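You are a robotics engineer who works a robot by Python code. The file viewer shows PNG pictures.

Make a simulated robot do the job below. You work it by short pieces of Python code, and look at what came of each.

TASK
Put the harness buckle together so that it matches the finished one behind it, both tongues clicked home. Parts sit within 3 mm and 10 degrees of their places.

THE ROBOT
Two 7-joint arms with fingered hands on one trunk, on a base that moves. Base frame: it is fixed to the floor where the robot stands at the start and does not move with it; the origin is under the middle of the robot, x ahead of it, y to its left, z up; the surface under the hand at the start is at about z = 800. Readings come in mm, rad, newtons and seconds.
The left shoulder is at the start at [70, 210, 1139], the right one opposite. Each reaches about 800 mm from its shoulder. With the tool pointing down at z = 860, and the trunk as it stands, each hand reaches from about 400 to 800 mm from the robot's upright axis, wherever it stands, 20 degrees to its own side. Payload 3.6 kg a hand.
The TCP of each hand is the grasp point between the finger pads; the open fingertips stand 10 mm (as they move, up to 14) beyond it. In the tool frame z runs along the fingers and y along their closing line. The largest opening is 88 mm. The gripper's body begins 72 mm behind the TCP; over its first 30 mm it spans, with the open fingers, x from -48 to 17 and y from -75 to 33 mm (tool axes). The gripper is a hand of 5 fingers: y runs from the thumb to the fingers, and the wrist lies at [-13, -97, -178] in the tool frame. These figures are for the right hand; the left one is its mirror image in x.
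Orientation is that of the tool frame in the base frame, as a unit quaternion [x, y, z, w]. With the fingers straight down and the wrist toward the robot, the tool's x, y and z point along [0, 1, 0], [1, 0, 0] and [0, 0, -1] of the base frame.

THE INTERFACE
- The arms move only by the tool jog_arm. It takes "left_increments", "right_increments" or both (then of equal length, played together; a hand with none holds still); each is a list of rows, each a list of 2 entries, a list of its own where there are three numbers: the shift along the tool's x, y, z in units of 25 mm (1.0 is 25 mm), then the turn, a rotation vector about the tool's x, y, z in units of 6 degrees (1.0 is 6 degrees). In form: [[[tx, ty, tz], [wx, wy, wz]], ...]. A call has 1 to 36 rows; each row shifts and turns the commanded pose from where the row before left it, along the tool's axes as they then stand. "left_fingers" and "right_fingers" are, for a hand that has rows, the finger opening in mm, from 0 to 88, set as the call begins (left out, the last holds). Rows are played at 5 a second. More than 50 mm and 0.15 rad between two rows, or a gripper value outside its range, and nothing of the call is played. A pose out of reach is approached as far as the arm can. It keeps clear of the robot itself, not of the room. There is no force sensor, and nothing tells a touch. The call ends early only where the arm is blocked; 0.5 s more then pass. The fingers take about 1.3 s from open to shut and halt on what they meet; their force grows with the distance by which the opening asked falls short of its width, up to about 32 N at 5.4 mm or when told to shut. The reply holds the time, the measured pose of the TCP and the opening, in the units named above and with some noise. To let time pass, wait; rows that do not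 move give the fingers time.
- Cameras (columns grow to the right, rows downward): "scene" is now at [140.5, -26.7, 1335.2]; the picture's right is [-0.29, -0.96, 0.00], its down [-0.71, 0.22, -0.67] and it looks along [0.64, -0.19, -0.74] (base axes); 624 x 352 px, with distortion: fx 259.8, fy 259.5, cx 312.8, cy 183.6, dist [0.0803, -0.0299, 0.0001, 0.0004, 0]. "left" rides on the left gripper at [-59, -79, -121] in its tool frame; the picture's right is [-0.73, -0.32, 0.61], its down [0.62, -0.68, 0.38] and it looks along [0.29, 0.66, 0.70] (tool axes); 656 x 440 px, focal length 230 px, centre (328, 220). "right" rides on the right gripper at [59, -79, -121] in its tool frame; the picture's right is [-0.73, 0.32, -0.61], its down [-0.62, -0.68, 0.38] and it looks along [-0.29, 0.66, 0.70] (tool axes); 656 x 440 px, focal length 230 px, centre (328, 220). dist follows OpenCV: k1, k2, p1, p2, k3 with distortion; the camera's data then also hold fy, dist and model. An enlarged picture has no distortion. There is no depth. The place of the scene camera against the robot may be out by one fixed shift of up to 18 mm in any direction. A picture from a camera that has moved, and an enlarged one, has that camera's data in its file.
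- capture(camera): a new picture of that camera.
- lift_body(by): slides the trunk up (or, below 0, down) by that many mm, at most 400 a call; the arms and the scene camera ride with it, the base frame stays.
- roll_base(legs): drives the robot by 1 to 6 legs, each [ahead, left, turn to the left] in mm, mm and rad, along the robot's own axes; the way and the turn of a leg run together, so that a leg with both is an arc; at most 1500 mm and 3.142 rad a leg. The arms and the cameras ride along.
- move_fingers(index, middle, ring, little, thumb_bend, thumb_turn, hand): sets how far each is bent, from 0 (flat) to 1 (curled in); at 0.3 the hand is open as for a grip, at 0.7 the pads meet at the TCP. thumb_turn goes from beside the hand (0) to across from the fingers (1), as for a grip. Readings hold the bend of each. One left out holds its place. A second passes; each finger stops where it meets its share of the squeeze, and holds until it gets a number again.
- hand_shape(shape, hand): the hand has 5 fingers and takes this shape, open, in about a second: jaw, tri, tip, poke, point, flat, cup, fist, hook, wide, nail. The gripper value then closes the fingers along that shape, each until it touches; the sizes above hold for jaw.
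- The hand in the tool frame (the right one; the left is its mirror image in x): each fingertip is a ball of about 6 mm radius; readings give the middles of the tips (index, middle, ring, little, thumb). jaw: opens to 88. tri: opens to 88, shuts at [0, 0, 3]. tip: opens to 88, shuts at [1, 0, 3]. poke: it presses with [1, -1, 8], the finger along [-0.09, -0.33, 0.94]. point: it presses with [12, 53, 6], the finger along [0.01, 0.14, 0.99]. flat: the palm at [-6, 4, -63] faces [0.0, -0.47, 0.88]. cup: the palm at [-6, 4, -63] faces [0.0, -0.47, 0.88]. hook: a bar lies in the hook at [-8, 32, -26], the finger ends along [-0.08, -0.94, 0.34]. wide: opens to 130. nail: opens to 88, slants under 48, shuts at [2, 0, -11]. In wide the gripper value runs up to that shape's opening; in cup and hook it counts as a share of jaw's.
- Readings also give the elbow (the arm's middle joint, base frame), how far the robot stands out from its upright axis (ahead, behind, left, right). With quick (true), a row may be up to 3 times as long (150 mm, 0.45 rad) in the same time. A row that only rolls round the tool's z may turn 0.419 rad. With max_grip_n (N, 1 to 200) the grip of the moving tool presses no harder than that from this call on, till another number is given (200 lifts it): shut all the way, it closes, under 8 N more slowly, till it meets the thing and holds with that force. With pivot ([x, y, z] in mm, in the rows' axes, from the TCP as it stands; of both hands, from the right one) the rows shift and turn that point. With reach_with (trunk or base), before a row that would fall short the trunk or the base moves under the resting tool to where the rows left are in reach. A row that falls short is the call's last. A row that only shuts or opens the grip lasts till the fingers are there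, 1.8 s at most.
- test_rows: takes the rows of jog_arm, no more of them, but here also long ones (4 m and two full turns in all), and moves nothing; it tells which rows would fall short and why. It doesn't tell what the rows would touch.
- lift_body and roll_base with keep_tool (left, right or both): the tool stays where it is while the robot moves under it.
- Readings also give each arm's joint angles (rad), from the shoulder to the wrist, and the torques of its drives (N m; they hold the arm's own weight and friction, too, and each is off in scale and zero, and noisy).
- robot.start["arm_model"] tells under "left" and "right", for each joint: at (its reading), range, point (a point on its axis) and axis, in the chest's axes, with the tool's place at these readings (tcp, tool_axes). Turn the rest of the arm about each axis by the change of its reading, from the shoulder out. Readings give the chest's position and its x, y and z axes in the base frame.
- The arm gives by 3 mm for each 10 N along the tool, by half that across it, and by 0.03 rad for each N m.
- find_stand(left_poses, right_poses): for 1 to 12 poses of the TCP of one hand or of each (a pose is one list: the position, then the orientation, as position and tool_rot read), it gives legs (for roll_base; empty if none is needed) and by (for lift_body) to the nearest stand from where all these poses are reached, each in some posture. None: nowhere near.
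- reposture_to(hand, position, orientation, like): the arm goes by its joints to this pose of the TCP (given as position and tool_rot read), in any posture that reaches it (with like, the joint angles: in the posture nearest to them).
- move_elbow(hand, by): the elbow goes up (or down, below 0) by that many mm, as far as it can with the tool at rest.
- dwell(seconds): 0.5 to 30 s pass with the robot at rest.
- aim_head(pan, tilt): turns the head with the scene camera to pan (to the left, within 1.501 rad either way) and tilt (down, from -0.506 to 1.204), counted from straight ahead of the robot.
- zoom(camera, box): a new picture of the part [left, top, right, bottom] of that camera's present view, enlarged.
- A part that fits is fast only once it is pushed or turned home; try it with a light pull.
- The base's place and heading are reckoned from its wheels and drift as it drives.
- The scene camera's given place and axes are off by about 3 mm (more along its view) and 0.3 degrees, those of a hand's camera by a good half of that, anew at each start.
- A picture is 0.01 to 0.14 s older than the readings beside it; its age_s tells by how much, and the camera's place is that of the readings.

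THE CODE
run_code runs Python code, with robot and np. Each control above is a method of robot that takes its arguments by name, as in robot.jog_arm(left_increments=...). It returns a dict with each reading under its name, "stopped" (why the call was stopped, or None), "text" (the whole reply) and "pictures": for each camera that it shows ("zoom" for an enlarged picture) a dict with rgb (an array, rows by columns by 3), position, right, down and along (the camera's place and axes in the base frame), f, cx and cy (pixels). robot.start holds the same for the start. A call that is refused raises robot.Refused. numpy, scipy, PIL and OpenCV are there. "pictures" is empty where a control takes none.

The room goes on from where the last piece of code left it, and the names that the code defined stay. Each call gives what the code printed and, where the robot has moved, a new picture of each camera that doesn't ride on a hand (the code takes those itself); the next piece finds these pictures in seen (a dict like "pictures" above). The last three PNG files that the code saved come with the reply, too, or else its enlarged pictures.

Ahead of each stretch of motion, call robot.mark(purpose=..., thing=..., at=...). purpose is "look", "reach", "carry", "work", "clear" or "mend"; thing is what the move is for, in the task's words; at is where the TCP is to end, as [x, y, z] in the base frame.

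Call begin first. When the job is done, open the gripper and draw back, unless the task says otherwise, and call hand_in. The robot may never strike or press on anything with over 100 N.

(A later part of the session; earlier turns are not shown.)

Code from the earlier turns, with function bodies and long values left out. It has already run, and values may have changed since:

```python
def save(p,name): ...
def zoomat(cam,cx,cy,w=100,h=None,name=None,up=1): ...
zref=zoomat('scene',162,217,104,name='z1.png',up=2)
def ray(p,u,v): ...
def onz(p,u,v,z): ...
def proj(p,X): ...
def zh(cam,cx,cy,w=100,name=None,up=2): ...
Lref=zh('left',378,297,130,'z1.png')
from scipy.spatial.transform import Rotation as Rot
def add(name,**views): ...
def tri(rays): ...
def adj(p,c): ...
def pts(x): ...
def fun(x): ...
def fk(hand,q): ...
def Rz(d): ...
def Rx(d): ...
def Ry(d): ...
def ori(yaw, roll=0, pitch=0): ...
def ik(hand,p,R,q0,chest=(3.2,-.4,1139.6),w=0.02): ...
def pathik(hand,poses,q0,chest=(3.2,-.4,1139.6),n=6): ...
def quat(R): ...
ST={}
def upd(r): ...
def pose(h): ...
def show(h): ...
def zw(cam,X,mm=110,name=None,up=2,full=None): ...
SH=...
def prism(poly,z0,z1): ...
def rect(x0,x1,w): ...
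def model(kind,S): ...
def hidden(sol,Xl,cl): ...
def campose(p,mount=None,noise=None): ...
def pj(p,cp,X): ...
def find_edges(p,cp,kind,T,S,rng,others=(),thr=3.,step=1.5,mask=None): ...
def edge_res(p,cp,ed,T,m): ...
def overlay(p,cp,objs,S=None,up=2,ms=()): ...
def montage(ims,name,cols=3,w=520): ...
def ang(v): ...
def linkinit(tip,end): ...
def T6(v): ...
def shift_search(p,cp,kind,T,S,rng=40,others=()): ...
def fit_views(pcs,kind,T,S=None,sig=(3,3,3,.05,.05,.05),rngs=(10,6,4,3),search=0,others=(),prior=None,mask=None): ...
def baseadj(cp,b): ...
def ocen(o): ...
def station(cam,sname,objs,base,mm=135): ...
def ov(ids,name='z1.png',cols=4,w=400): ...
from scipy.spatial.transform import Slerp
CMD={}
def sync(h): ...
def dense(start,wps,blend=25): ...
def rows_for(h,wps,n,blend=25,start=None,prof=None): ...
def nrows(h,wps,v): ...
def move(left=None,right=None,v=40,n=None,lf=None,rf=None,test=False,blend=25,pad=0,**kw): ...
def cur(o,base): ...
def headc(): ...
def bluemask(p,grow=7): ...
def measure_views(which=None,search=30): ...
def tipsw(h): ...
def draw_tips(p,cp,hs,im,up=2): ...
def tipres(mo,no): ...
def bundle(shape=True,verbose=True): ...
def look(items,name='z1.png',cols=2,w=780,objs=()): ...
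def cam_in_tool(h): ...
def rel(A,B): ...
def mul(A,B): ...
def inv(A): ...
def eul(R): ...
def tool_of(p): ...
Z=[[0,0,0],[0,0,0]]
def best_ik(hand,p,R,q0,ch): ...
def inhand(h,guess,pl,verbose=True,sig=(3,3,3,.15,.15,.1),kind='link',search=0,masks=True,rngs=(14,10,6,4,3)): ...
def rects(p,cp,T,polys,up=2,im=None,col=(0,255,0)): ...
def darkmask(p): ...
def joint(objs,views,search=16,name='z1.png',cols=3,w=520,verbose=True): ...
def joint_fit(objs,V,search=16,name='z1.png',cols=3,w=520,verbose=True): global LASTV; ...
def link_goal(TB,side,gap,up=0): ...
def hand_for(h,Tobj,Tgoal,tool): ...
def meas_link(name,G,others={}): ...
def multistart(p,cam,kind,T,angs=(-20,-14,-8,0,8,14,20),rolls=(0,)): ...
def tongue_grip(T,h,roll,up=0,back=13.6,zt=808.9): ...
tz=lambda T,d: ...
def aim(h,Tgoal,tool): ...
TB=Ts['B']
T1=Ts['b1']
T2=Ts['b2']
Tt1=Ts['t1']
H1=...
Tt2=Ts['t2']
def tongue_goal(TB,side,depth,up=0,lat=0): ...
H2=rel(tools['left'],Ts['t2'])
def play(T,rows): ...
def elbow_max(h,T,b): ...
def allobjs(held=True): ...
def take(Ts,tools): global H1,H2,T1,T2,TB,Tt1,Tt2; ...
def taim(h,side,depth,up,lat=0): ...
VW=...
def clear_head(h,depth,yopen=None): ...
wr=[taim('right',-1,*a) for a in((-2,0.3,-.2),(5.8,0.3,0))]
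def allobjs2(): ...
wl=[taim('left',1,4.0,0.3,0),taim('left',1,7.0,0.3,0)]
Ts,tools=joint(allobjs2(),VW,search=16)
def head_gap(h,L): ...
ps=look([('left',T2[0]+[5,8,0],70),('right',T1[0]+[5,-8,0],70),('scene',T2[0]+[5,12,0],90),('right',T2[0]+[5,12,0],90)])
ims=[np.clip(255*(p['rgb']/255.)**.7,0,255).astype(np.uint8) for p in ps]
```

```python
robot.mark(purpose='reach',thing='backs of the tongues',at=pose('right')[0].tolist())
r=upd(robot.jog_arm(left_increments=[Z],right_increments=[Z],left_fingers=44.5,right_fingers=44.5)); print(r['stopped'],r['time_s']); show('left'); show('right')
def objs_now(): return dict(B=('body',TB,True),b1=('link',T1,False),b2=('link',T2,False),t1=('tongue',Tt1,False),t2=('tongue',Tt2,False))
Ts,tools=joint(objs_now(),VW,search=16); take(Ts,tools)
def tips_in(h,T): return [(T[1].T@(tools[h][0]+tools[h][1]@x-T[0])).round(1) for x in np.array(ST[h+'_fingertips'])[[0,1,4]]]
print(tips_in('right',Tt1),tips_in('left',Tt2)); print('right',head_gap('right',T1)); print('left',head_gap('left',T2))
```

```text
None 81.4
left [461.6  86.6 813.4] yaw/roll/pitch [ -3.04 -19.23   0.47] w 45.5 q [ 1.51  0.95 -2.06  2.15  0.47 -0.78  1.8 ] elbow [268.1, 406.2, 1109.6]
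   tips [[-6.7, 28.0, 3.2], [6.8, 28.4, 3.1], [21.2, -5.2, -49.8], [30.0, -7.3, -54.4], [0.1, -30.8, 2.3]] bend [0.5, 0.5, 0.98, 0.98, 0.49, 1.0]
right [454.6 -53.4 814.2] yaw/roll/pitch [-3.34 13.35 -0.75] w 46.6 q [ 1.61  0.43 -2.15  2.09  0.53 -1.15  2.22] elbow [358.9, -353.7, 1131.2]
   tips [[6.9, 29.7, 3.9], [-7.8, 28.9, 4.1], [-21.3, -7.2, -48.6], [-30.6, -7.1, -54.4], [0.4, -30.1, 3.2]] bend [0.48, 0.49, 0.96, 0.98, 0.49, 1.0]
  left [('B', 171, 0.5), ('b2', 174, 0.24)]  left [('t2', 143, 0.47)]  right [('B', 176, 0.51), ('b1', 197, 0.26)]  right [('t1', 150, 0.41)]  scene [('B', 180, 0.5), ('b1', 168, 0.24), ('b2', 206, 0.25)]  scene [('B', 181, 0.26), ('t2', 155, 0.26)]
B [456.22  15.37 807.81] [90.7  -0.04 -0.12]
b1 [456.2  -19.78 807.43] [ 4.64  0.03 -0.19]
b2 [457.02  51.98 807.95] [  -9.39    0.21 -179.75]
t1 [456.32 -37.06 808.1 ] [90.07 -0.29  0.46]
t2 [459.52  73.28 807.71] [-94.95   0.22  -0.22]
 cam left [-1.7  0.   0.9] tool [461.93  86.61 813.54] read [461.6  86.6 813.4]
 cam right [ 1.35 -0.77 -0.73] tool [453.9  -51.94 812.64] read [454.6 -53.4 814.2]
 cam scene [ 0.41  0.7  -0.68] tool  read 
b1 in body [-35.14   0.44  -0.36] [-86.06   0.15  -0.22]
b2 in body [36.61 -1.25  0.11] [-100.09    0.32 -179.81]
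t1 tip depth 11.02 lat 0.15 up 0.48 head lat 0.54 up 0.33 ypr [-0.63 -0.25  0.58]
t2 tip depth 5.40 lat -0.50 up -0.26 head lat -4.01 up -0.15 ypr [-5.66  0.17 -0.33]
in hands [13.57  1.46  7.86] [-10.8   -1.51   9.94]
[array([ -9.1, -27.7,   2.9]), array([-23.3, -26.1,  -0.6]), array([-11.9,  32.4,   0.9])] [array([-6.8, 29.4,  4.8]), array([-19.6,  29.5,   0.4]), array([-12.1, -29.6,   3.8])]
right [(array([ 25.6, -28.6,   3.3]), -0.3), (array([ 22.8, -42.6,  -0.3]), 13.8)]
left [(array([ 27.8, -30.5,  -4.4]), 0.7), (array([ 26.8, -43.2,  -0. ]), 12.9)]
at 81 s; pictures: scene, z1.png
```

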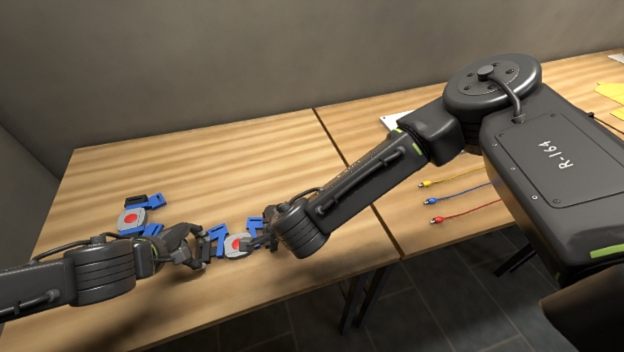

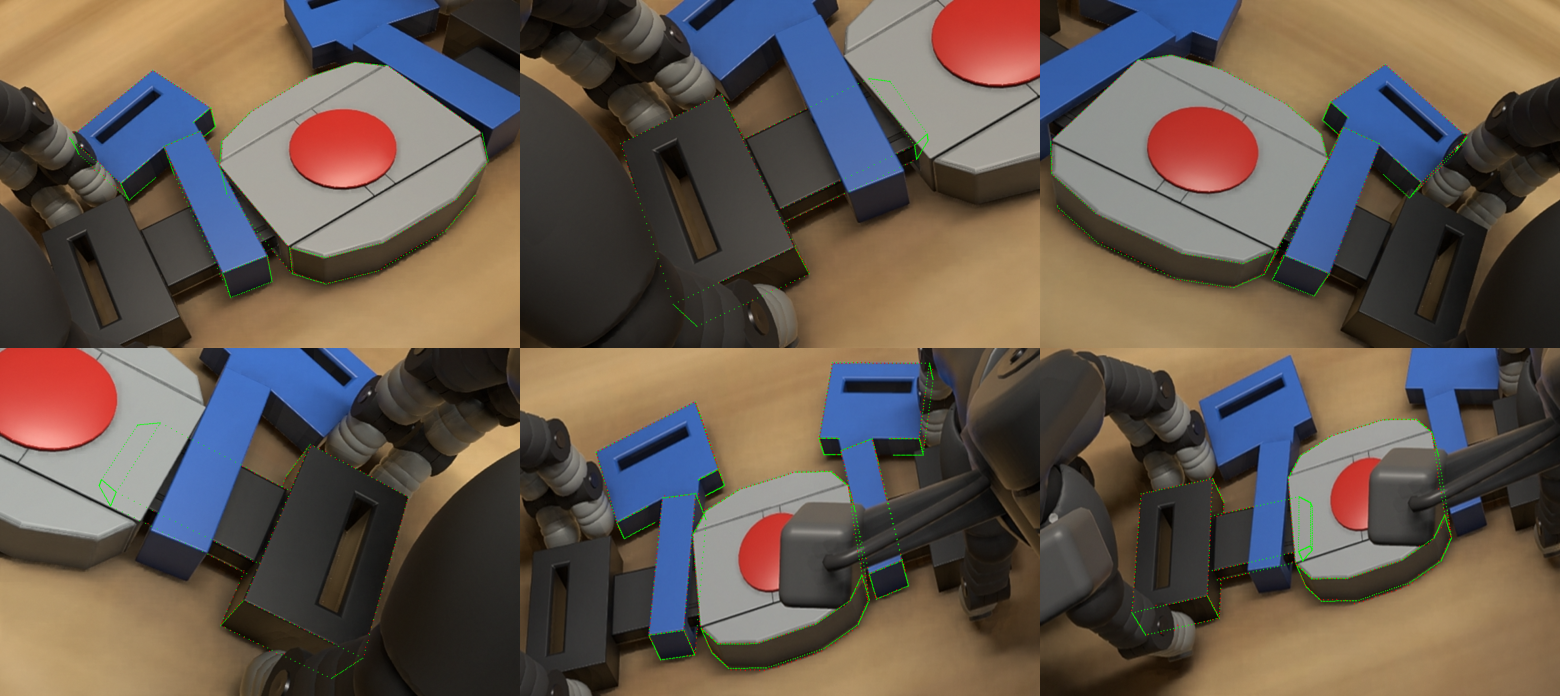

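```python
sync('left');sync('right')
ax=TB[1][:,0].copy(); ax[2]=0; lt=np.cross([0,0,1.],ax)
def shifted(h,a=0,l=0,z=0): return aim(h,(tools[h][0]+ax*a+lt*l+np.array([0,0,z]),tools[h][1]),tools[h])
IDX={'right':np.array([7,6,3.]),'left':np.array([-7,6,3.])}
def push_pose(h,depth,gap,lat=0,up=2.0,roll=12):
    sd=-1 if h=='right' else 1; R=ori(ang(TB[1][:,0])-90,-sd*roll)
    c=TB[0]+TB[1]@[sd*(SH['b_L']-depth+SH['t_tl']+SH['t_hl']+6+gap),lat,0]; c[2]=807.8+up
    return c-R@IDX[h],R
pl_=aim('left',push_pose('left',5.4,4),tools['left']); pr_=aim('right',push_pose('right',11,4),tools['right'])
print(pl_[0],pr_[0],CMD['left'][0],CMD['right'][0])
def seq_rows(h,poses):
    rows=[]; p,R=CMD[h]
    for x,Rn in poses:
        rows.append([(R.T@(x-p)/25).tolist(),(np.degrees(Rot.from_matrix(R.T@Rn).as_rotvec())/6).tolist()]); p,R=x,Rn
    return rows
def mix(A,B,s): return A[0]+(B[0]-A[0])*s,Slerp([0,1],Rot.from_matrix(np.array([A[1],B[1]])))(s).as_matrix()
L_=[shifted('left',0,2.5),shifted('left',0,5.2),shifted('left',0,7.2),shifted('left',0,7.2),shifted('left',1,5.2),shifted('left',6,4.6),shifted('left',15,4.6),shifted('left',25,4.6)]
L_+=[mix(L_[-1],pl_,.6),pl_]
R_=[shifted('right')]*3+[shifted('right',-.8,-1.4),shifted('right',-3,-2.7),shifted('right',-8,-2.8),shifted('right',-15,-2.8),shifted('right',-23,-2.4)]
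R_+=[mix(R_[-1],pr_,.6),pr_]
a_=dict(left_increments=seq_rows('left',L_),right_increments=seq_rows('right',R_))
t=robot.test_rows(**a_)['text']; print(t)
if 'every row is in reach' in t:
    robot.mark(purpose='reach',thing='backs of the tongues',at=pr_[0].tolist())
    r=upd(robot.jog_arm(**a_)); print(r['stopped'],r['time_s']); show('left'); show('right')
    o=objs_now(); o['t2']=('tongue',tongue_goal(TB,1,5.4),False); o['b2']=('link',mul(link_goal(TB,1,2),(np.zeros(3),Rz(5))),False)
    Ts,tools=joint(o,VW,search=16); take(Ts,tools); print(tips_in('right',Tt1),tips_in('left',Tt2))
```

```text
[448.42 117.35 811.05] [452.09 -82.73 812.76] [461.6  86.6 813.4] [454.6 -53.4 814.2]
every row is in reach
left fingertips at the last pose, as now bent (base frame): [[477.0, 110.0, 810.0], [477.0, 124.0, 807.0], [443.0, 148.0, 856.0], [441.0, 158.0, 858.0], [419.0, 116.0, 808.0]]
right fingertips at the last pose, as now bent (base frame): [[483.0, -75.0, 810.0], [482.0, -90.0, 806.0], [448.0, -114.0, 854.0], [447.0, -125.0, 858.0], [423.0, -83.0, 809.0]]
None 84.1
left [449.3 117.  812.3] yaw/roll/pitch [  0.6  -12.1   -0.51] w 45.4 q [ 1.52  0.99 -2.09  2.23  0.43 -0.95  1.81] elbow [258.5, 413.0, 1110.1]
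   tips [[-6.8, 29.2, 3.7], [7.9, 27.2, 3.0], [20.6, -5.8, -46.8], [29.7, -7.6, -51.9], [0.1, -30.8, 2.3]] bend [0.49, 0.5, 0.95, 0.96, 0.49, 1.0]
right [452.7 -82.7 813. ] yaw/roll/pitch [ 0.65 12.1   0.01] w 45.2 q [ 1.64  0.53 -2.19  2.13  0.51 -1.05  2.12] elbow [347.0, -384.9, 1135.1]
   tips [[7.2, 28.5, 3.5], [-6.9, 27.8, 2.7], [-20.5, -5.9, -47.4], [-29.9, -7.1, -51.8], [-1.0, -28.6, 3.0]] bend [0.49, 0.5, 0.95, 0.96, 0.49, 1.0]
  left [('B', 163, 0.31), ('b2', 182, 0.25)]  left [('t2', 159, 0.27)]  right [('B', 152, 0.31), ('b1', 188, 0.24)]  right [('t1', 146, 0.25)]  scene [('B', 189, 0.47), ('b1', 223, 0.24), ('b2', 189, 0.24)]  scene [('B', 185, 0.26), ('t2', 180, 0.24)]
B [454.74  14.5  807.81] [92.39  0.03 -0.04]
b1 [455.77 -19.91 807.5 ] [ 4.28  0.12 -0.02]
b2 [453.64  51.05 807.91] [  -6.88    0.22 -179.78]
t1 [456.13 -37.37 807.68] [89.93 -0.12  0.35]
t2 [455.12  72.06 807.77] [-92.46   0.02  -0.17]
 cam left [-0.04 -0.54  0.54] tool [448.92 116.85 811.49] read [449.3 117.  812.3]
 cam right [ 0.14  0.19 -0.63] tool [451.75 -82.04 811.58] read [452.7 -82.7 813. ]
 cam scene [-0.03  0.39 -0.42] tool  read 
b1 in body [-34.42   0.41  -0.33] [-88.12   0.16   0.  ]
b2 in body [36.56 -0.43  0.12] [ -99.28    0.27 -179.76]
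t1 tip depth 11.53 lat -0.75 up -0.07 head lat 0.78 up -0.16 ypr [-2.47 -0.14  0.39]
t2 tip depth 5.82 lat 0.23 up -0.05 head lat -2.78 up -0.02 ypr [-4.85  0.05 -0.21]
in hands [42.82  4.87 13.13] [-43.08   5.82  12.99]
[array([-36.6, -24.1,   2.2]), array([-50.5, -23.5,   0. ]), array([-45.4,  32.9,   0.7])] [array([-38.6,  21.4,   1.7]), array([-53. ,  18.7,  -0.7]), array([-42.5, -38.8,   1.2])]
at 84 s; pictures: scene, z1.png
```

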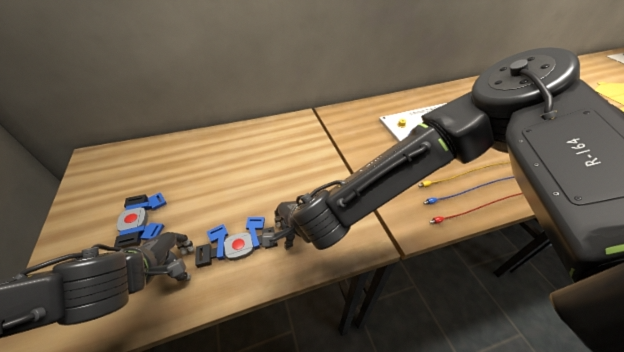

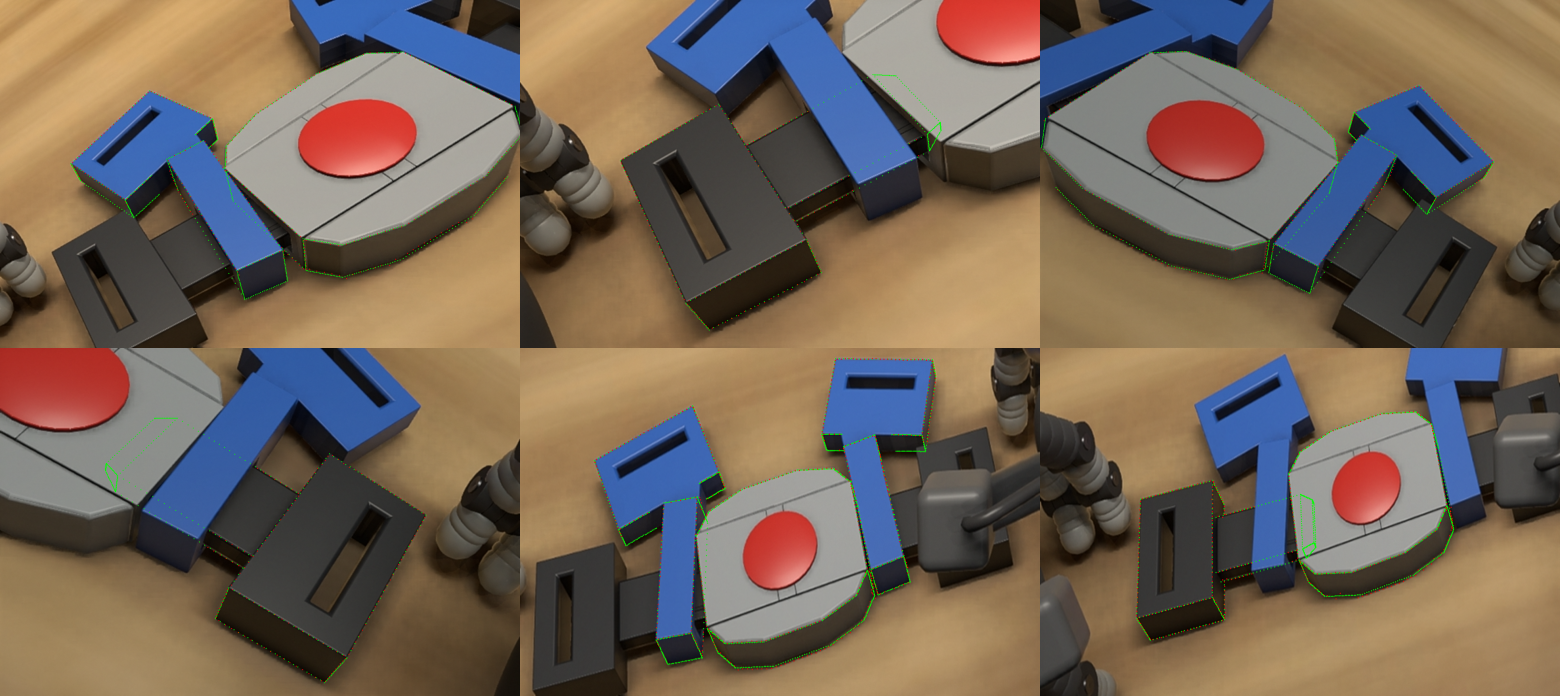

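```python
sync('left');sync('right')
l0=aim('left',push_pose('left',5.8,5,-1.5),tools['left']); r0=aim('right',push_pose('right',11.5,4,0.5),tools['right'])
l1=aim('left',push_pose('left',17.5,0,-0.5),tools['left']); r1=aim('right',push_pose('right',22.5,0,0),tools['right'])
ss=[.06,.16,.28,.4,.52,.64,.76,.88,.96,1]
L_=[mix(CMD['left'],l0,s) for s in(.3,.7,1,1)]+[mix(l0,l1,s) for s in ss]; R_=[mix(CMD['right'],r0,s) for s in(.3,.7,1,1)]+[mix(r0,r1,s) for s in ss]
a_=dict(left_increments=seq_rows('left',L_),right_increments=seq_rows('right',R_))
t=robot.test_rows(**a_)['text']; print(t)
TQ0={h:np.array(ST[h+'_joint torques']) for h in('left','right')}; print(TQ0)
def force(h):
    q=np.array(ST[h+'_joint angles']); t,Q,pp,axs=fk(h,q); J=np.cross(axs,(t-pp))/1000
    return np.linalg.lstsq(J,np.array(ST[h+'_joint torques'])-TQ0[h],rcond=None)[0]
if 'every row is in reach' in t:
    robot.mark(purpose='work',thing='both tongues, push home',at=r1[0].tolist())
    r=upd(robot.jog_arm(**a_,left_fingers=0,right_fingers=0,max_grip_n=20)); print(r['stopped'],r['time_s']); show('left'); show('right')
    print('F',force('left'),force('right'),ST['left_joint torques'],ST['right_joint torques'])
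    o=allobjs2(); o['t1']=('tongue',tongue_goal(TB,-1,22.5),False); o['t2']=('tongue',tongue_goal(TB,1,17.5),False)
    Ts,tools=joint(o,VW,search=30); take(Ts,tools); print(tips_in('right',Tt1),tips_in('left',Tt2))
```

```text
every row is in reach
left fingertips at the last pose, as now bent (base frame): [[475.0, 94.0, 810.0], [473.0, 109.0, 807.0], [438.0, 131.0, 853.0], [437.0, 140.0, 856.0], [416.0, 98.0, 808.0]]
right fingertips at the last pose, as now bent (base frame): [[482.0, -58.0, 810.0], [482.0, -72.0, 807.0], [449.0, -98.0, 853.0], [448.0, -108.0, 856.0], [425.0, -68.0, 808.0]]
{'left': array([10.14, -0.04,  3.06,  0.92, -0.25,  0.01, -0.05]), 'right': array([ 9.6 ,  0.12,  4.09, -0.08, -0.36,  0.02,  0.  ])}
None 87.5
left [445.3 100.1 811.1] yaw/roll/pitch [  2.78 -11.85   0.13] w 0.1 q [ 1.48  0.92 -2.06  2.23  0.42 -1.03  1.87] elbow [275.7, 399.2, 1106.8]
   tips [[-5.4, -2.2, 1.6], [8.1, -6.1, -1.7], [21.6, -3.9, -53.6], [31.1, -4.9, -58.6], [1.4, 7.3, -2.6]] bend [0.72, 0.75, 1.0, 1.0, 0.73, 1.0]
right [454.8 -66.6 812.4] yaw/roll/pitch [ 2.44 12.18  0.07] w 0.0 q [ 1.62  0.48 -2.18  2.09  0.5  -1.04  2.11] elbow [351.4, -373.7, 1135.5]
   tips [[5.6, 0.3, 2.1], [-7.3, 0.7, 2.5], [-21.2, -3.8, -54.9], [-30.8, -3.3, -59.2], [0.2, 2.7, 0.2]] bend [0.72, 0.72, 1.0, 1.0, 0.76, 1.0]
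F [-0.09  0.52  3.62] [-0.28  0.48  1.54] [12.16, -0.15, 3.43, 1.09, -0.44, 0.12, -0.04] [10.19, -0.24, 4.62, 0.14, -0.45, -0.01, 0.05]
  left [('B', 165, 0.72), ('b2', 194, 0.25)]  left [('t2', 134, 0.49)]  right [('B', 164, 0.71), ('b1', 197, 0.24)]  right [('t1', 129, 0.26)]  scene [('B', 189, 0.27), ('b1', 176, 0.25), ('b2', 211, 0.24)]  scene [('B', 190, 0.3), ('t2', 156, 0.25)]
B [454.34  14.95 807.85] [91.72  0.14  0.2 ]
b1 [455.52 -19.37 807.04] [ 3.21  0.06 -0.02]
b2 [453.19  49.61 807.4 ] [  -0.45    0.19 -179.84]
t1 [455.92 -27.79 807.29] [90.   -0.61  0.12]
t2 [453.16  61.25 807.19] [-85.95  -0.13  -0.07]
 cam left [-1.4  -0.31 -0.67] tool [445.74 100.84 810.85] read [445.3 100.1 811.1]
 cam right [ 1.19 -0.45 -0.3 ] tool [453.16 -66.23 809.98] read [454.8 -66.6 812.4]
 cam scene [ 0.23  0.74 -1.02] tool  read 
b1 in body [-34.34  -0.15  -0.89] [-88.51  -0.15   0.12]
b2 in body [34.68  0.11 -0.36] [ -92.17   -0.01 -179.69]
t1 tip depth 20.65 lat -1.36 up -0.19 head lat -0.30 up -0.66 ypr [-1.72 -0.76 -0.08]
t2 tip depth 17.10 lat -1.65 up -0.55 head lat -0.21 up -0.54 ypr [2.33 0.01 0.14]
in hands [36.87  4.42 10.63] [-38.28   5.69  11.74]
[array([-32.5,   2.7,   2.1]), array([-45. ,   1.8,  -0.8]), array([-38.1,   0.1,   2.9])] [array([-34.5,  -7. ,   3.3]), array([-48.4, -10.5,   3.8]), array([-41.7,   2.7,   6. ])]
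at 87 s; pictures: scene, z1.png
```

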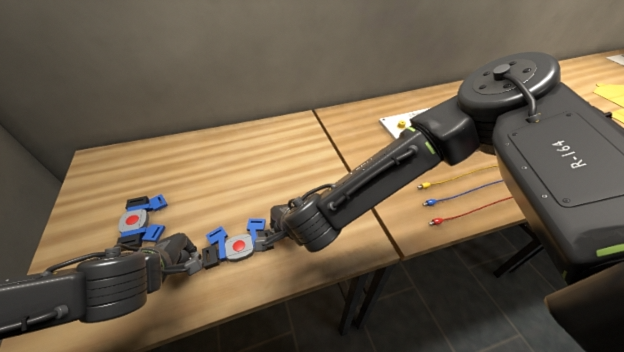

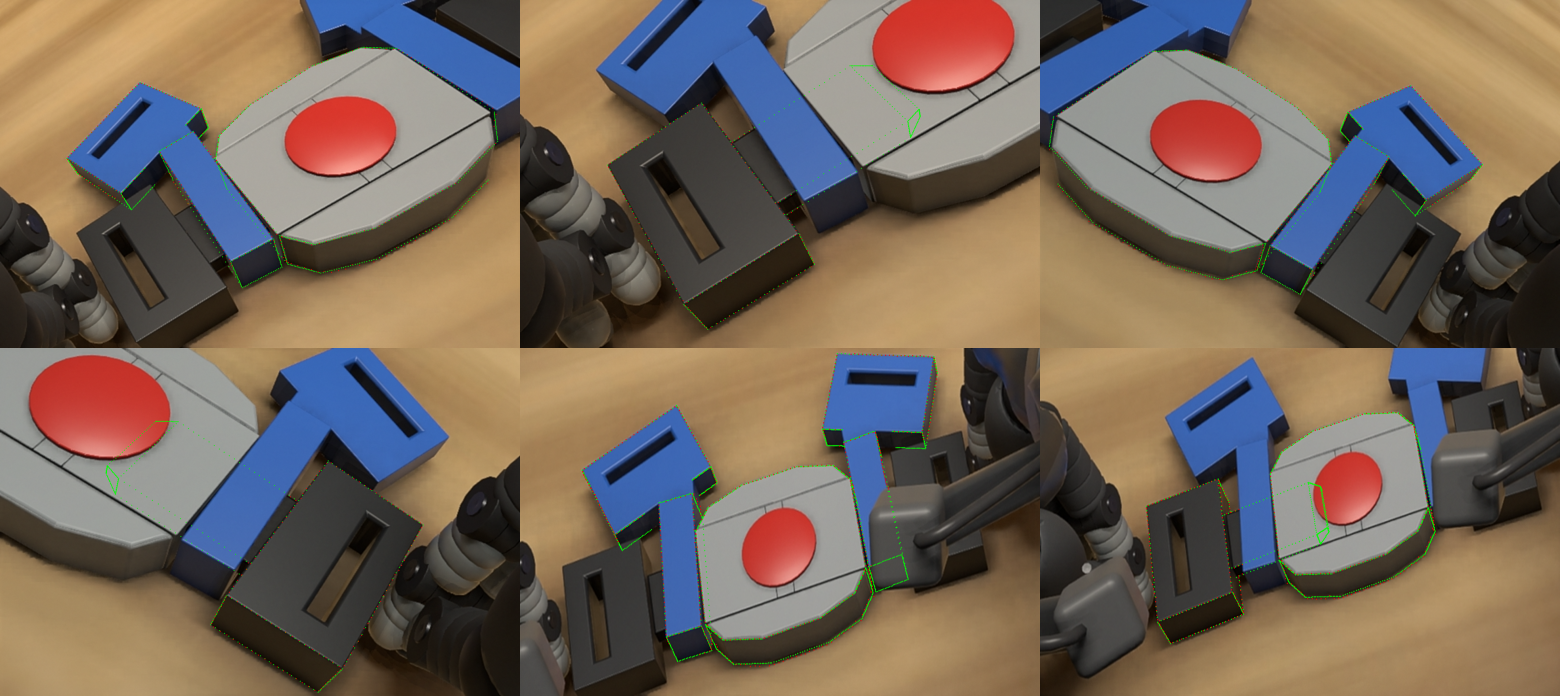

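```python
sync('left');sync('right')
IDX={'right':np.array([7,8.3,3.]),'left':np.array([-7,8.3,3.])}
TQ0={h:np.array(ST[h+'_joint torques']) for h in('left','right')}
l0=aim('left',push_pose('left',17.1,1.5,0,up=1.8),tools['left']); r0=aim('right',push_pose('right',20.65,1,0,up=1.8),tools['right'])
l1=aim('left',push_pose('left',23.8,-1.5,0,up=1.8),tools['left']); r1=aim('right',push_pose('right',23.8,-1.5,0,up=1.8),tools['right'])
ss=[.12,.3,.5,.7,.88,1]
L_=[mix(CMD['left'],l0,s) for s in(.5,1,1)]+[mix(l0,l1,s) for s in ss]; R_=[mix(CMD['right'],r0,s) for s in(.5,1,1)]+[mix(r0,r1,s) for s in ss]
a_=dict(left_increments=seq_rows('left',L_),right_increments=seq_rows('right',R_))
t=robot.test_rows(**a_)['text']; print(t,l1[0],r1[0])
def check(search=20):
    global Ts,tools
    print('F',force('left'),force('right'),ST['left_joint torques'],ST['right_joint torques'])
    o=allobjs2(); o['t1']=('tongue',tongue_goal(TB,-1,23.5),False); o['t2']=('tongue',tongue_goal(TB,1,23.5),False)
    Ts,tools=joint(o,VW,search=search); take(Ts,tools); print(tips_in('right',Tt1),tips_in('left',Tt2))
if 'every row is in reach' in t:
    robot.mark(purpose='work',thing='both tongues, push home',at=r1[0].tolist())
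    r=upd(robot.jog_arm(**a_,left_fingers=4,right_fingers=4)); print(r['stopped'],r['time_s']); show('left'); show('right')
    CMD['left']=l1; CMD['right']=r1; check(30)
```

```text
every row is in reach
left fingertips at the last pose, as now bent (base frame): [[442.0, 87.0, 811.0], [437.0, 101.0, 812.0], [438.0, 124.0, 860.0], [437.0, 135.0, 863.0], [451.0, 94.0, 813.0]]
right fingertips at the last pose, as now bent (base frame): [[449.0, -58.0, 812.0], [450.0, -71.0, 809.0], [446.0, -96.0, 862.0], [446.0, -107.0, 864.0], [451.0, -64.0, 813.0]] [443.29  92.19 811.33] [450.04 -63.9  813.51]
None 90.0
left [443.8  94.4 811.2] yaw/roll/pitch [  1.93 -12.02  -0.29] w 1.4 q [ 1.47  0.91 -2.05  2.24  0.4  -1.03  1.88] elbow [275.4, 400.0, 1106.6]
   tips [[-7.0, 1.4, 2.1], [8.0, -3.6, -2.8], [21.2, -6.2, -46.1], [30.6, -7.2, -52.1], [-0.2, 6.0, -2.4]] bend [0.72, 0.75, 0.95, 0.96, 0.77, 1.0]
right [450.4 -65.3 813.9] yaw/roll/pitch [ 1.47 12.02  0.01] w 2.9 q [ 1.61  0.48 -2.17  2.11  0.51 -1.07  2.13] elbow [355.2, -366.7, 1132.3]
   tips [[6.8, 7.1, 3.4], [-7.5, 7.4, 3.8], [-20.5, -5.7, -46.5], [-29.7, -6.7, -51.8], [0.1, -8.4, 3.1]] bend [0.7, 0.69, 0.95, 0.96, 0.69, 1.0]
F [-1.77 -1.98  1.26] [-0.26  3.73 -0.09] [11.73, -0.87, 4.07, 2.35, -0.43, 0.77, 0.06] [10.21, -1.79, 5.53, 0.81, -0.66, 0.61, 0.19]
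  left [('B', 164, 0.39), ('b2', 199, 0.26)]  left [('t2', 119, 0.38)]  right [('B', 165, 0.37), ('b1', 199, 0.23)]  right [('t1', 129, 0.45)]  scene [('B', 169, 0.32), ('b1', 162, 0.21), ('b2', 218, 0.25)]  scene [('B', 170, 0.4), ('t2', 131, 0.28)]
B [453.54  16.12 807.79] [92.05  0.06  0.05]
b1 [454.95 -18.7  807.39] [2.51 0.08 0.11]
b2 [452.47  50.31 807.78] [   1.33    0.11 -179.96]
t1 [455.21 -25.02 807.88] [92.13 -0.58  0.39]
t2 [452.49  56.67 807.78] [-87.76  -0.52  -0.01]
 cam left [-0.64 -0.49  0.42] tool [443.68  95.43 810.79] read [443.8  94.4 811.2]
 cam right [ 0.75 -0.28  0.45] tool [447.75 -63.97 811.77] read [450.4 -65.3 813.9]
 cam scene [-0.07  0.7  -0.54] tool  read 
b1 in body [-34.85  -0.17  -0.44] [-89.53   0.04   0.17]
b2 in body [34.2  -0.16  0.02] [ -90.71    0.06 -179.9 ]
t1 tip depth 22.27 lat -0.15 up 0.44 head lat -0.20 up 0.04 ypr [ 0.09 -0.64  0.34]
t2 tip depth 22.88 lat -0.52 up 0.32 head lat -0.40 up 0.03 ypr [ 0.2  -0.46  0.03]
in hands [37.1   8.47 11.82] [-37.54   7.61  11.03]
[array([-31.4,   1.7,   2.3]), array([-45.3,   1.6,  -1. ]), array([-37.8,  17.3,   1.2])] [array([-31.8,  -5.9,   2.7]), array([-47.5, -10.8,   4.5]), array([-39.3,  -1.3,   5.8])]
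at 90 s; pictures: scene, z1.png
```

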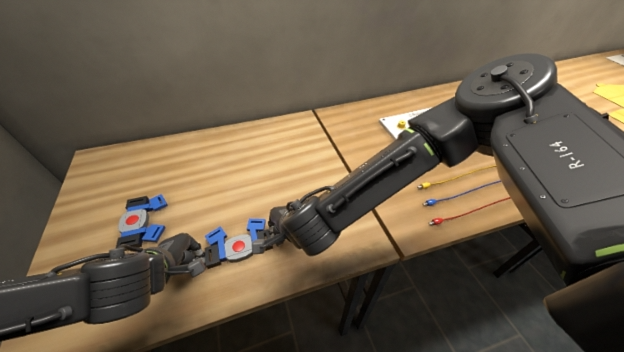

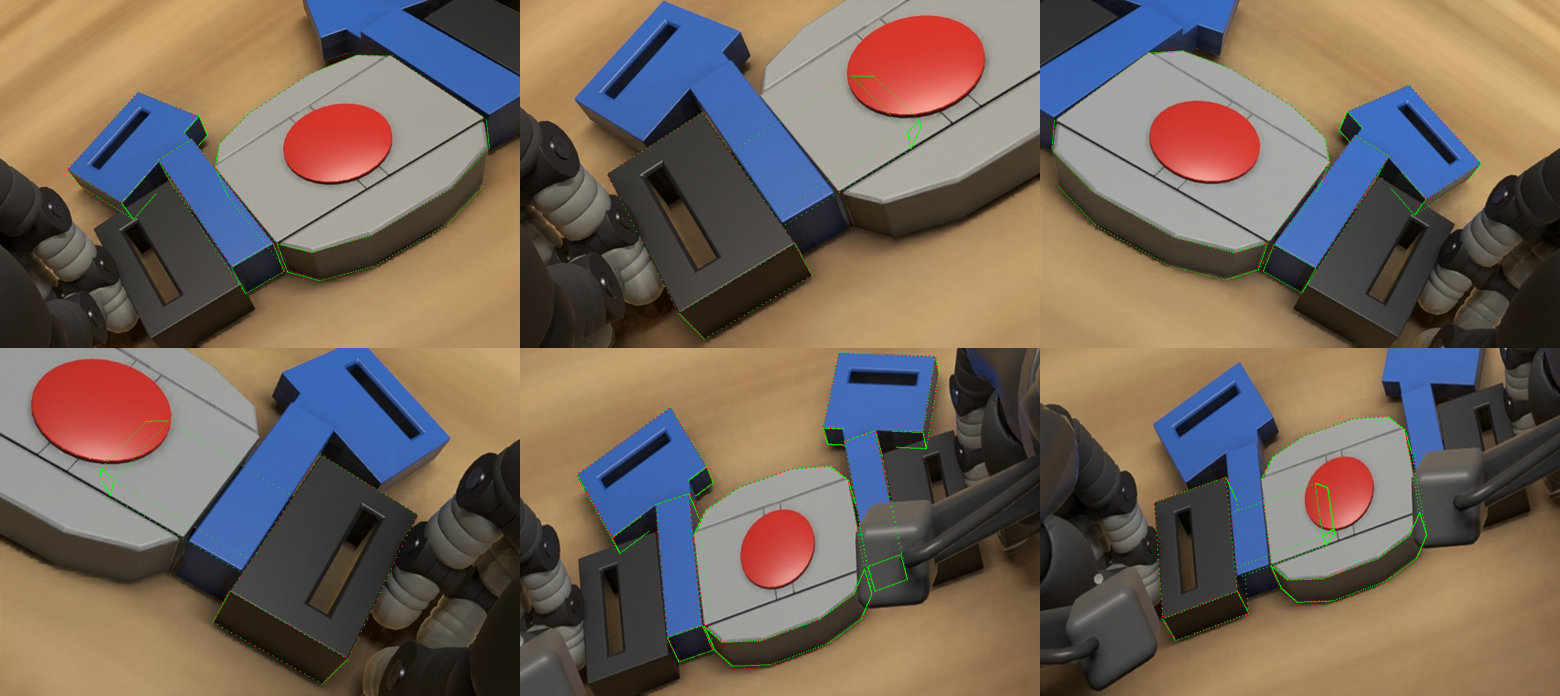

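```python
keep=(Ts,tools)
TBr=(np.array([592.5,230,807.8]),Rz(1.0))
oref=dict(B=('body',TBr,True),b1=('link',link_goal(TBr,-1,0.5),False),b2=('link',link_goal(TBr,1,0.5),False),t1=('tongue',tongue_goal(TBr,-1,23),False),t2=('tongue',tongue_goal(TBr,1,23),False))
for p in(zref,Lref): p.pop('mask',None)
Vr=[(zref,'scene',['B','b1','b2','t1','t2']),(Lref,'left',['B','b1','b2','t1','t2'])]
Tr,_=joint_fit(oref,Vr,search=16,cols=2,w=780)
oref={k:(oref[k][0],(np.r_[Tr[k][0][:2],807.8],Rz(ang(Tr[k][1][:,0]))@(Rx(180) if k=='b2' else np.eye(3))),True) for k in oref}
Tr,_=joint_fit(oref,Vr,search=0,cols=2,w=780)
for k in('b1','b2','t1','t2'):
    q=rel(Tr['B'],Tr[k]); print(k,q[0],eul(q[1]), 'depth %.2f'%(SH['b_L']+SH['t_tl']-abs(q[0][0])) if k[0]=='t' else '')
```

```text
scene [('B', 146, 0.29), ('b1', 200, 0.21), ('b2', 227, 0.25), ('t1', 152, 0.24), ('t2', 110, 0.03)]  left [('B', 136, 0.27), ('b1', 208, 0.19), ('b2', 230, 0.24), ('t1', 119, 0.24), ('t2', 118, 0.22)]
B [594.13 231.83 807.8 ] [-0.85  0.02  0.06]
b1 [559.85 233.09 808.37] [-90.97   0.44   0.23]
b2 [628.18 231.9  807.98] [ -90.91    0.06 -179.7 ]
t1 [553.18 232.46 808.81] [-0.98 -0.78  0.05]
t2 [634.48 231.38 807.82] [178.74   1.12   0.09]
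 cam left [-0.01  0.13 -0.03] tool [ 506.68  118.1  1111.85] read [443.8  94.4 811.2]
 cam scene [-0.1  -0.29  0.15] tool  read 
  scene [('B', 146, 0.26), ('b1', 202, 0.24), ('b2', 227, 0.23), ('t1', 153, 0.23), ('t2', 109, 0.26)]  left [('B', 136, 0.26), ('b1', 209, 0.16), ('b2', 230, 0.24), ('t1', 121, 0.37), ('t2', 116, 0.26)]
B [593.89 231.7  807.74] [-0.79  0.07  0.04]
b1 [559.81 233.04 807.82] [-91.02   0.12   0.04]
b2 [628.   231.83 807.79] [ -90.9     0.03 -179.93]
t1 [553.31 232.64 807.85] [-0.95 -0.02  0.02]
t2 [634.23 231.3  807.8 ] [178.83   0.15  -0.  ]
 cam left [ 0.15  0.19 -0.37] tool [ 506.78  118.15 1111.46] read [443.8  94.4 811.2]
 cam scene [-0.14 -0.18  0.1 ] tool  read 
b1 [-34.1    0.87   0.04] [-90.23   0.08   0.11] 
b2 [34.1   0.6   0.09] [ -90.11   -0.02 -179.86] 
t1 [-40.59   0.38   0.05] [-0.16 -0.09 -0.03] depth 22.85
t2 [40.33  0.16  0.11] [179.61   0.22   0.04] depth 23.11
at 90 s; pictures: z1.png
```

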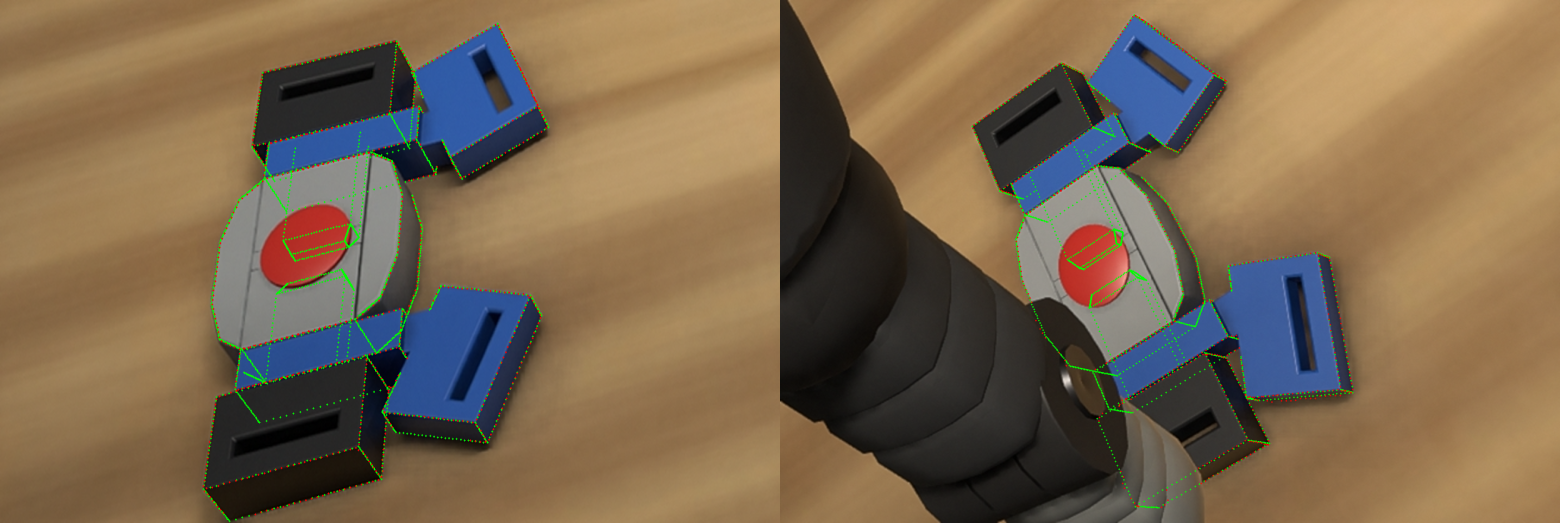

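```python
Ts,tools=keep
def force(h):
    q=np.array(ST[h+'_joint angles']); t,Q,pp,axs=fk(h,q); J=np.cross(axs,(t-pp))/1000; w=1/np.array([1,.6,.5,.5,.12,.12,.08])
    return np.linalg.lstsq(J*w[:,None],(np.array(ST[h+'_joint torques'])-TQ0[h])*w,rcond=None)[0]
print(force('left'),force('right'))
def squeeze(d,n=4,hold=1,purpose='work',thing='both tongues, click home'):
    ax=TB[1][:,0].copy(); ax[2]=0; a={}
    for h,sg in(('left',-1),('right',1)):
        R=pose(h)[1]; a[h+'_increments']=[[(R.T@ax*sg*d/n/25).tolist(),[0,0,0]]]*n+[Z]*hold
    robot.mark(purpose=purpose,thing=thing,at=(pose('right')[0]+ax*d).tolist())
    r=upd(robot.jog_arm(**a)); print(r['stopped'],r['time_s']); show('left'); show('right')
squeeze(3.0); check(12)
```

```text
[-1.21 -2.74  1.26] [-0.12  3.66 -0.18]
None 91.7
left [443.5  92.7 812.3] yaw/roll/pitch [  2.   -11.94  -0.36] w 1.3 q [ 1.47  0.9  -2.05  2.23  0.41 -1.04  1.88] elbow [278.2, 395.6, 1106.8]
   tips [[-5.9, 1.5, 1.1], [8.0, -3.6, -2.8], [21.2, -6.2, -46.1], [30.6, -7.2, -52.1], [-0.2, 6.0, -2.4]] bend [0.72, 0.75, 0.95, 0.96, 0.77, 1.0]
right [450.7 -65.  814. ] yaw/roll/pitch [ 1.21 11.77  0.12] w 2.9 q [ 1.61  0.48 -2.17  2.1   0.51 -1.08  2.13] elbow [357.3, -369.9, 1136.9]
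   tips [[6.8, 7.1, 3.4], [-7.7, 8.2, 3.2], [-20.5, -5.7, -46.5], [-29.7, -6.7, -51.8], [0.1, -8.4, 3.1]] bend [0.69, 0.68, 0.95, 0.96, 0.69, 1.0]
F [-0.52 -8.35  1.79] [ 0.4   9.93 -0.47] [12.17, -3.03, 5.38, 3.7, -0.69, 1.85, 0.16] [10.16, -4.13, 7.28, 1.66, -1.11, 1.61, 0.44]
  left [('B', 170, 0.46), ('b2', 187, 0.23)]  left [('t2', 120, 0.31)]  right [('B', 166, 0.49), ('b1', 198, 0.24)]  right [('t1', 126, 0.3)]  scene [('B', 156, 0.3), ('b1', 140, 0.24), ('b2', 209, 0.25)]  scene [('B', 157, 0.32), ('t2', 130, 0.45)]
B [453.9   14.51 807.81] [92.07 -0.08 -0.19]
b1 [455.32 -19.46 807.43] [2.58 0.15 0.14]
b2 [452.84  48.88 807.66] [   2.5     0.39 -179.88]
t1 [455.58 -25.78 808.12] [92.01  0.63  0.52]
t2 [452.39  54.91 808.35] [-87.61   0.86  -0.07]
 cam left [-0.76  0.5   0.33] tool [444.35  93.17 811.46] read [443.5  92.7 812.3]
 cam right [ 0.61 -0.7  -0.26] tool [448.53 -64.26 811.79] read [450.7 -65.  814. ]
 cam scene [ 0.11  0.31 -0.41] tool  read 
b1 in body [-34.    -0.19  -0.33] [-89.49   0.34   0.07]
b2 in body [34.38 -0.17 -0.19] [ -89.57    0.59 -179.95]
t1 tip depth 23.11 lat -0.25 up -0.07 head lat -0.22 up 0.37 ypr [-0.05  0.7   0.71]
t2 tip depth 23.01 lat -0.14 up -0.00 head lat 0.05 up 0.49 ypr [ 0.32  0.78 -0.27]
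in hands [36.76  7.89 11.38] [-37.04   6.82  10.92]
[array([-31. ,   1.2,   1.4]), array([-45.2,   0.3,  -1.6]), array([-37.4,  16.8,   0.1])] [array([-32.6,  -5. ,   2.7]), array([-47.1, -10. ,   3.5]), array([-38.9,  -0.4,   4.9])]
at 92 s; pictures: scene, z1.png
```

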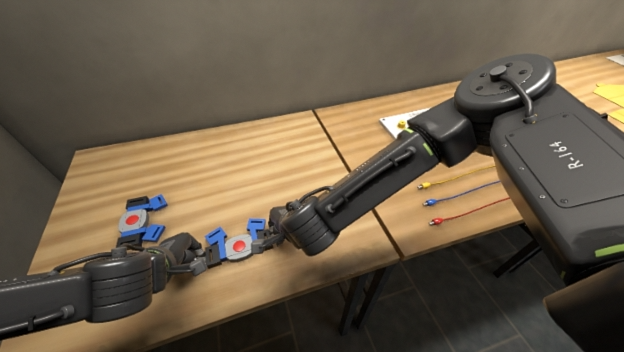

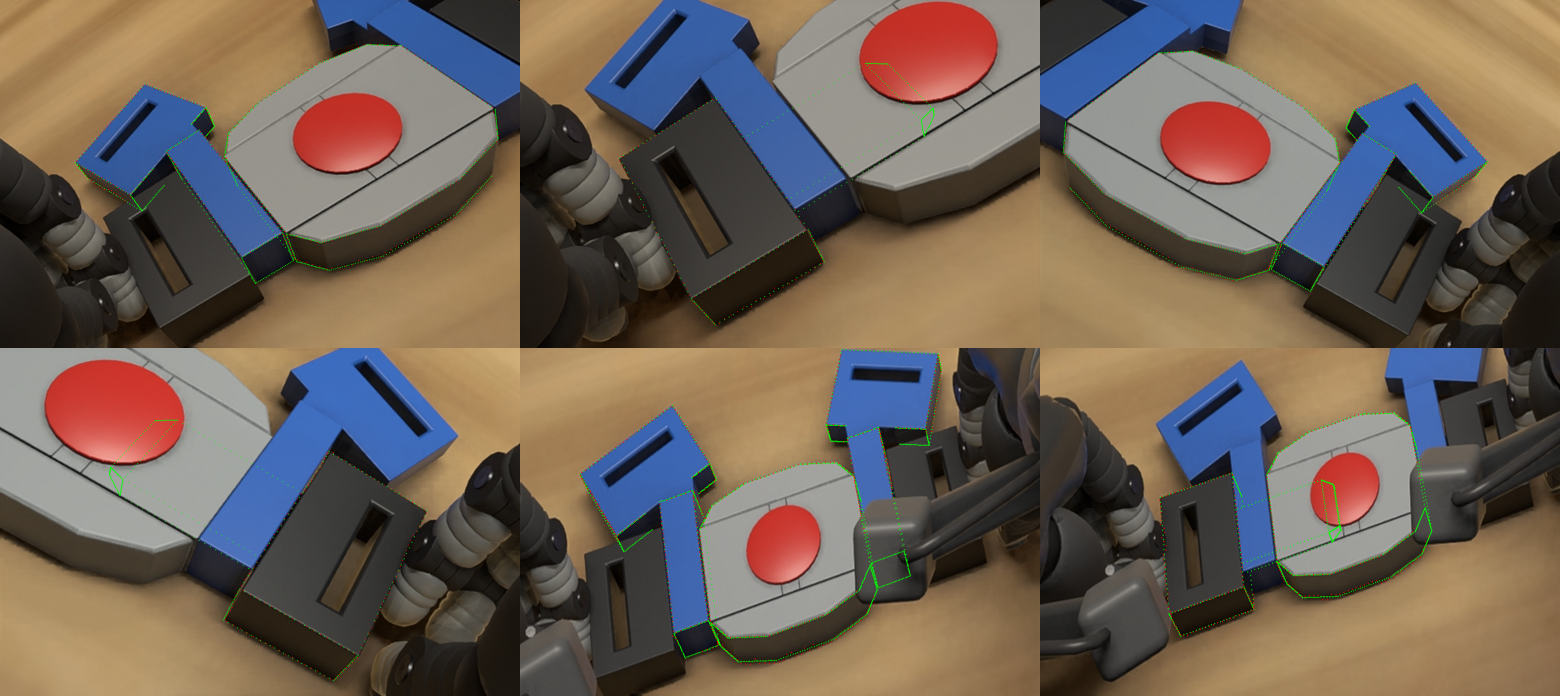

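```python
squeeze(5.5,n=5,hold=1); check(12)
```

```text
None 93.6
left [445.9  92.4 811.6] yaw/roll/pitch [  2.34 -11.53  -0.25] w 1.3 q [ 1.47  0.89 -2.05  2.23  0.41 -1.05  1.88] elbow [281.6, 396.2, 1107.2]
   tips [[-5.6, -0.2, 0.7], [8.0, -3.9, -3.9], [21.2, -6.2, -46.1], [30.6, -7.2, -52.1], [1.9, 4.8, -2.0]] bend [0.73, 0.75, 0.95, 0.96, 0.76, 1.0]
right [450.6 -63.5 812.6] yaw/roll/pitch [ 0.9  11.28 -0.01] w 3.7 q [ 1.61  0.47 -2.16  2.1   0.52 -1.09  2.12] elbow [354.3, -368.1, 1136.3]
   tips [[6.8, 7.1, 3.4], [-7.7, 8.2, 3.2], [-20.5, -5.7, -46.5], [-29.7, -6.7, -51.8], [0.1, -8.4, 3.1]] bend [0.7, 0.68, 0.95, 0.96, 0.69, 1.0]
F [  2.22 -23.61  -0.68] [ 1.93 26.83 -2.99] [13.13, -8.78, 7.95, 6.43, -1.08, 4.67, 0.5] [9.6, -10.01, 11.49, 3.72, -2.2, 4.38, 1.06]
  left [('B', 164, 0.51), ('b2', 182, 0.24)]  left [('t2', 117, 0.58)]  right [('B', 168, 0.52), ('b1', 204, 0.05)]  right [('t1', 127, 0.4)]  scene [('B', 153, 0.27), ('b1', 134, 0.23), ('b2', 208, 0.26)]  scene [('B', 152, 0.44), ('t2', 118, 0.38)]
B [453.89  15.17 807.82] [92.25  0.06  0.15]
b1 [454.91 -18.98 807.56] [2.63 0.48 0.05]
b2 [452.32  49.41 807.34] [   2.57    0.18 -179.86]
t1 [455.55 -25.06 808.51] [92.57  0.2   0.95]
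t2 [452.66  55.45 807.75] [-88.44  -0.83  -0.32]
 cam left [-0.73 -0.89 -0.13] tool [445.61  92.52 810.79] read [445.9  92.4 811.6]
 cam right [ 1.07  0.23 -0.6 ] tool [448.53 -63.24 811.87] read [450.6 -63.5 812.6]
 cam scene [-0.34  0.61 -0.37] tool  read 
b1 in body [-34.17   0.32  -0.3 ] [-89.62   0.33   0.11]
b2 in body [34.27  0.22 -0.45] [ -89.69    0.03 -179.8 ]
t1 tip depth 23.17 lat 0.13 up 0.55 head lat -0.07 up 0.64 ypr [0.32 0.14 0.8 ]
t2 tip depth 23.14 lat 0.08 up 0.45 head lat -0.36 up -0.03 ypr [-0.7  -0.77 -0.17]
in hands [36.7   7.56 10.68] [-35.98   5.66  10.32]
[array([-30.7,   1.4,   1.2]), array([-45. ,   0.7,  -1.5]), array([-36.9,  17.1,  -0. ])] [array([-31.6,  -6.2,   3.9]), array([-45.7, -10.1,   5.9]), array([-39.5,  -1.3,   5.2])]
at 94 s; pictures: scene, z1.png
```

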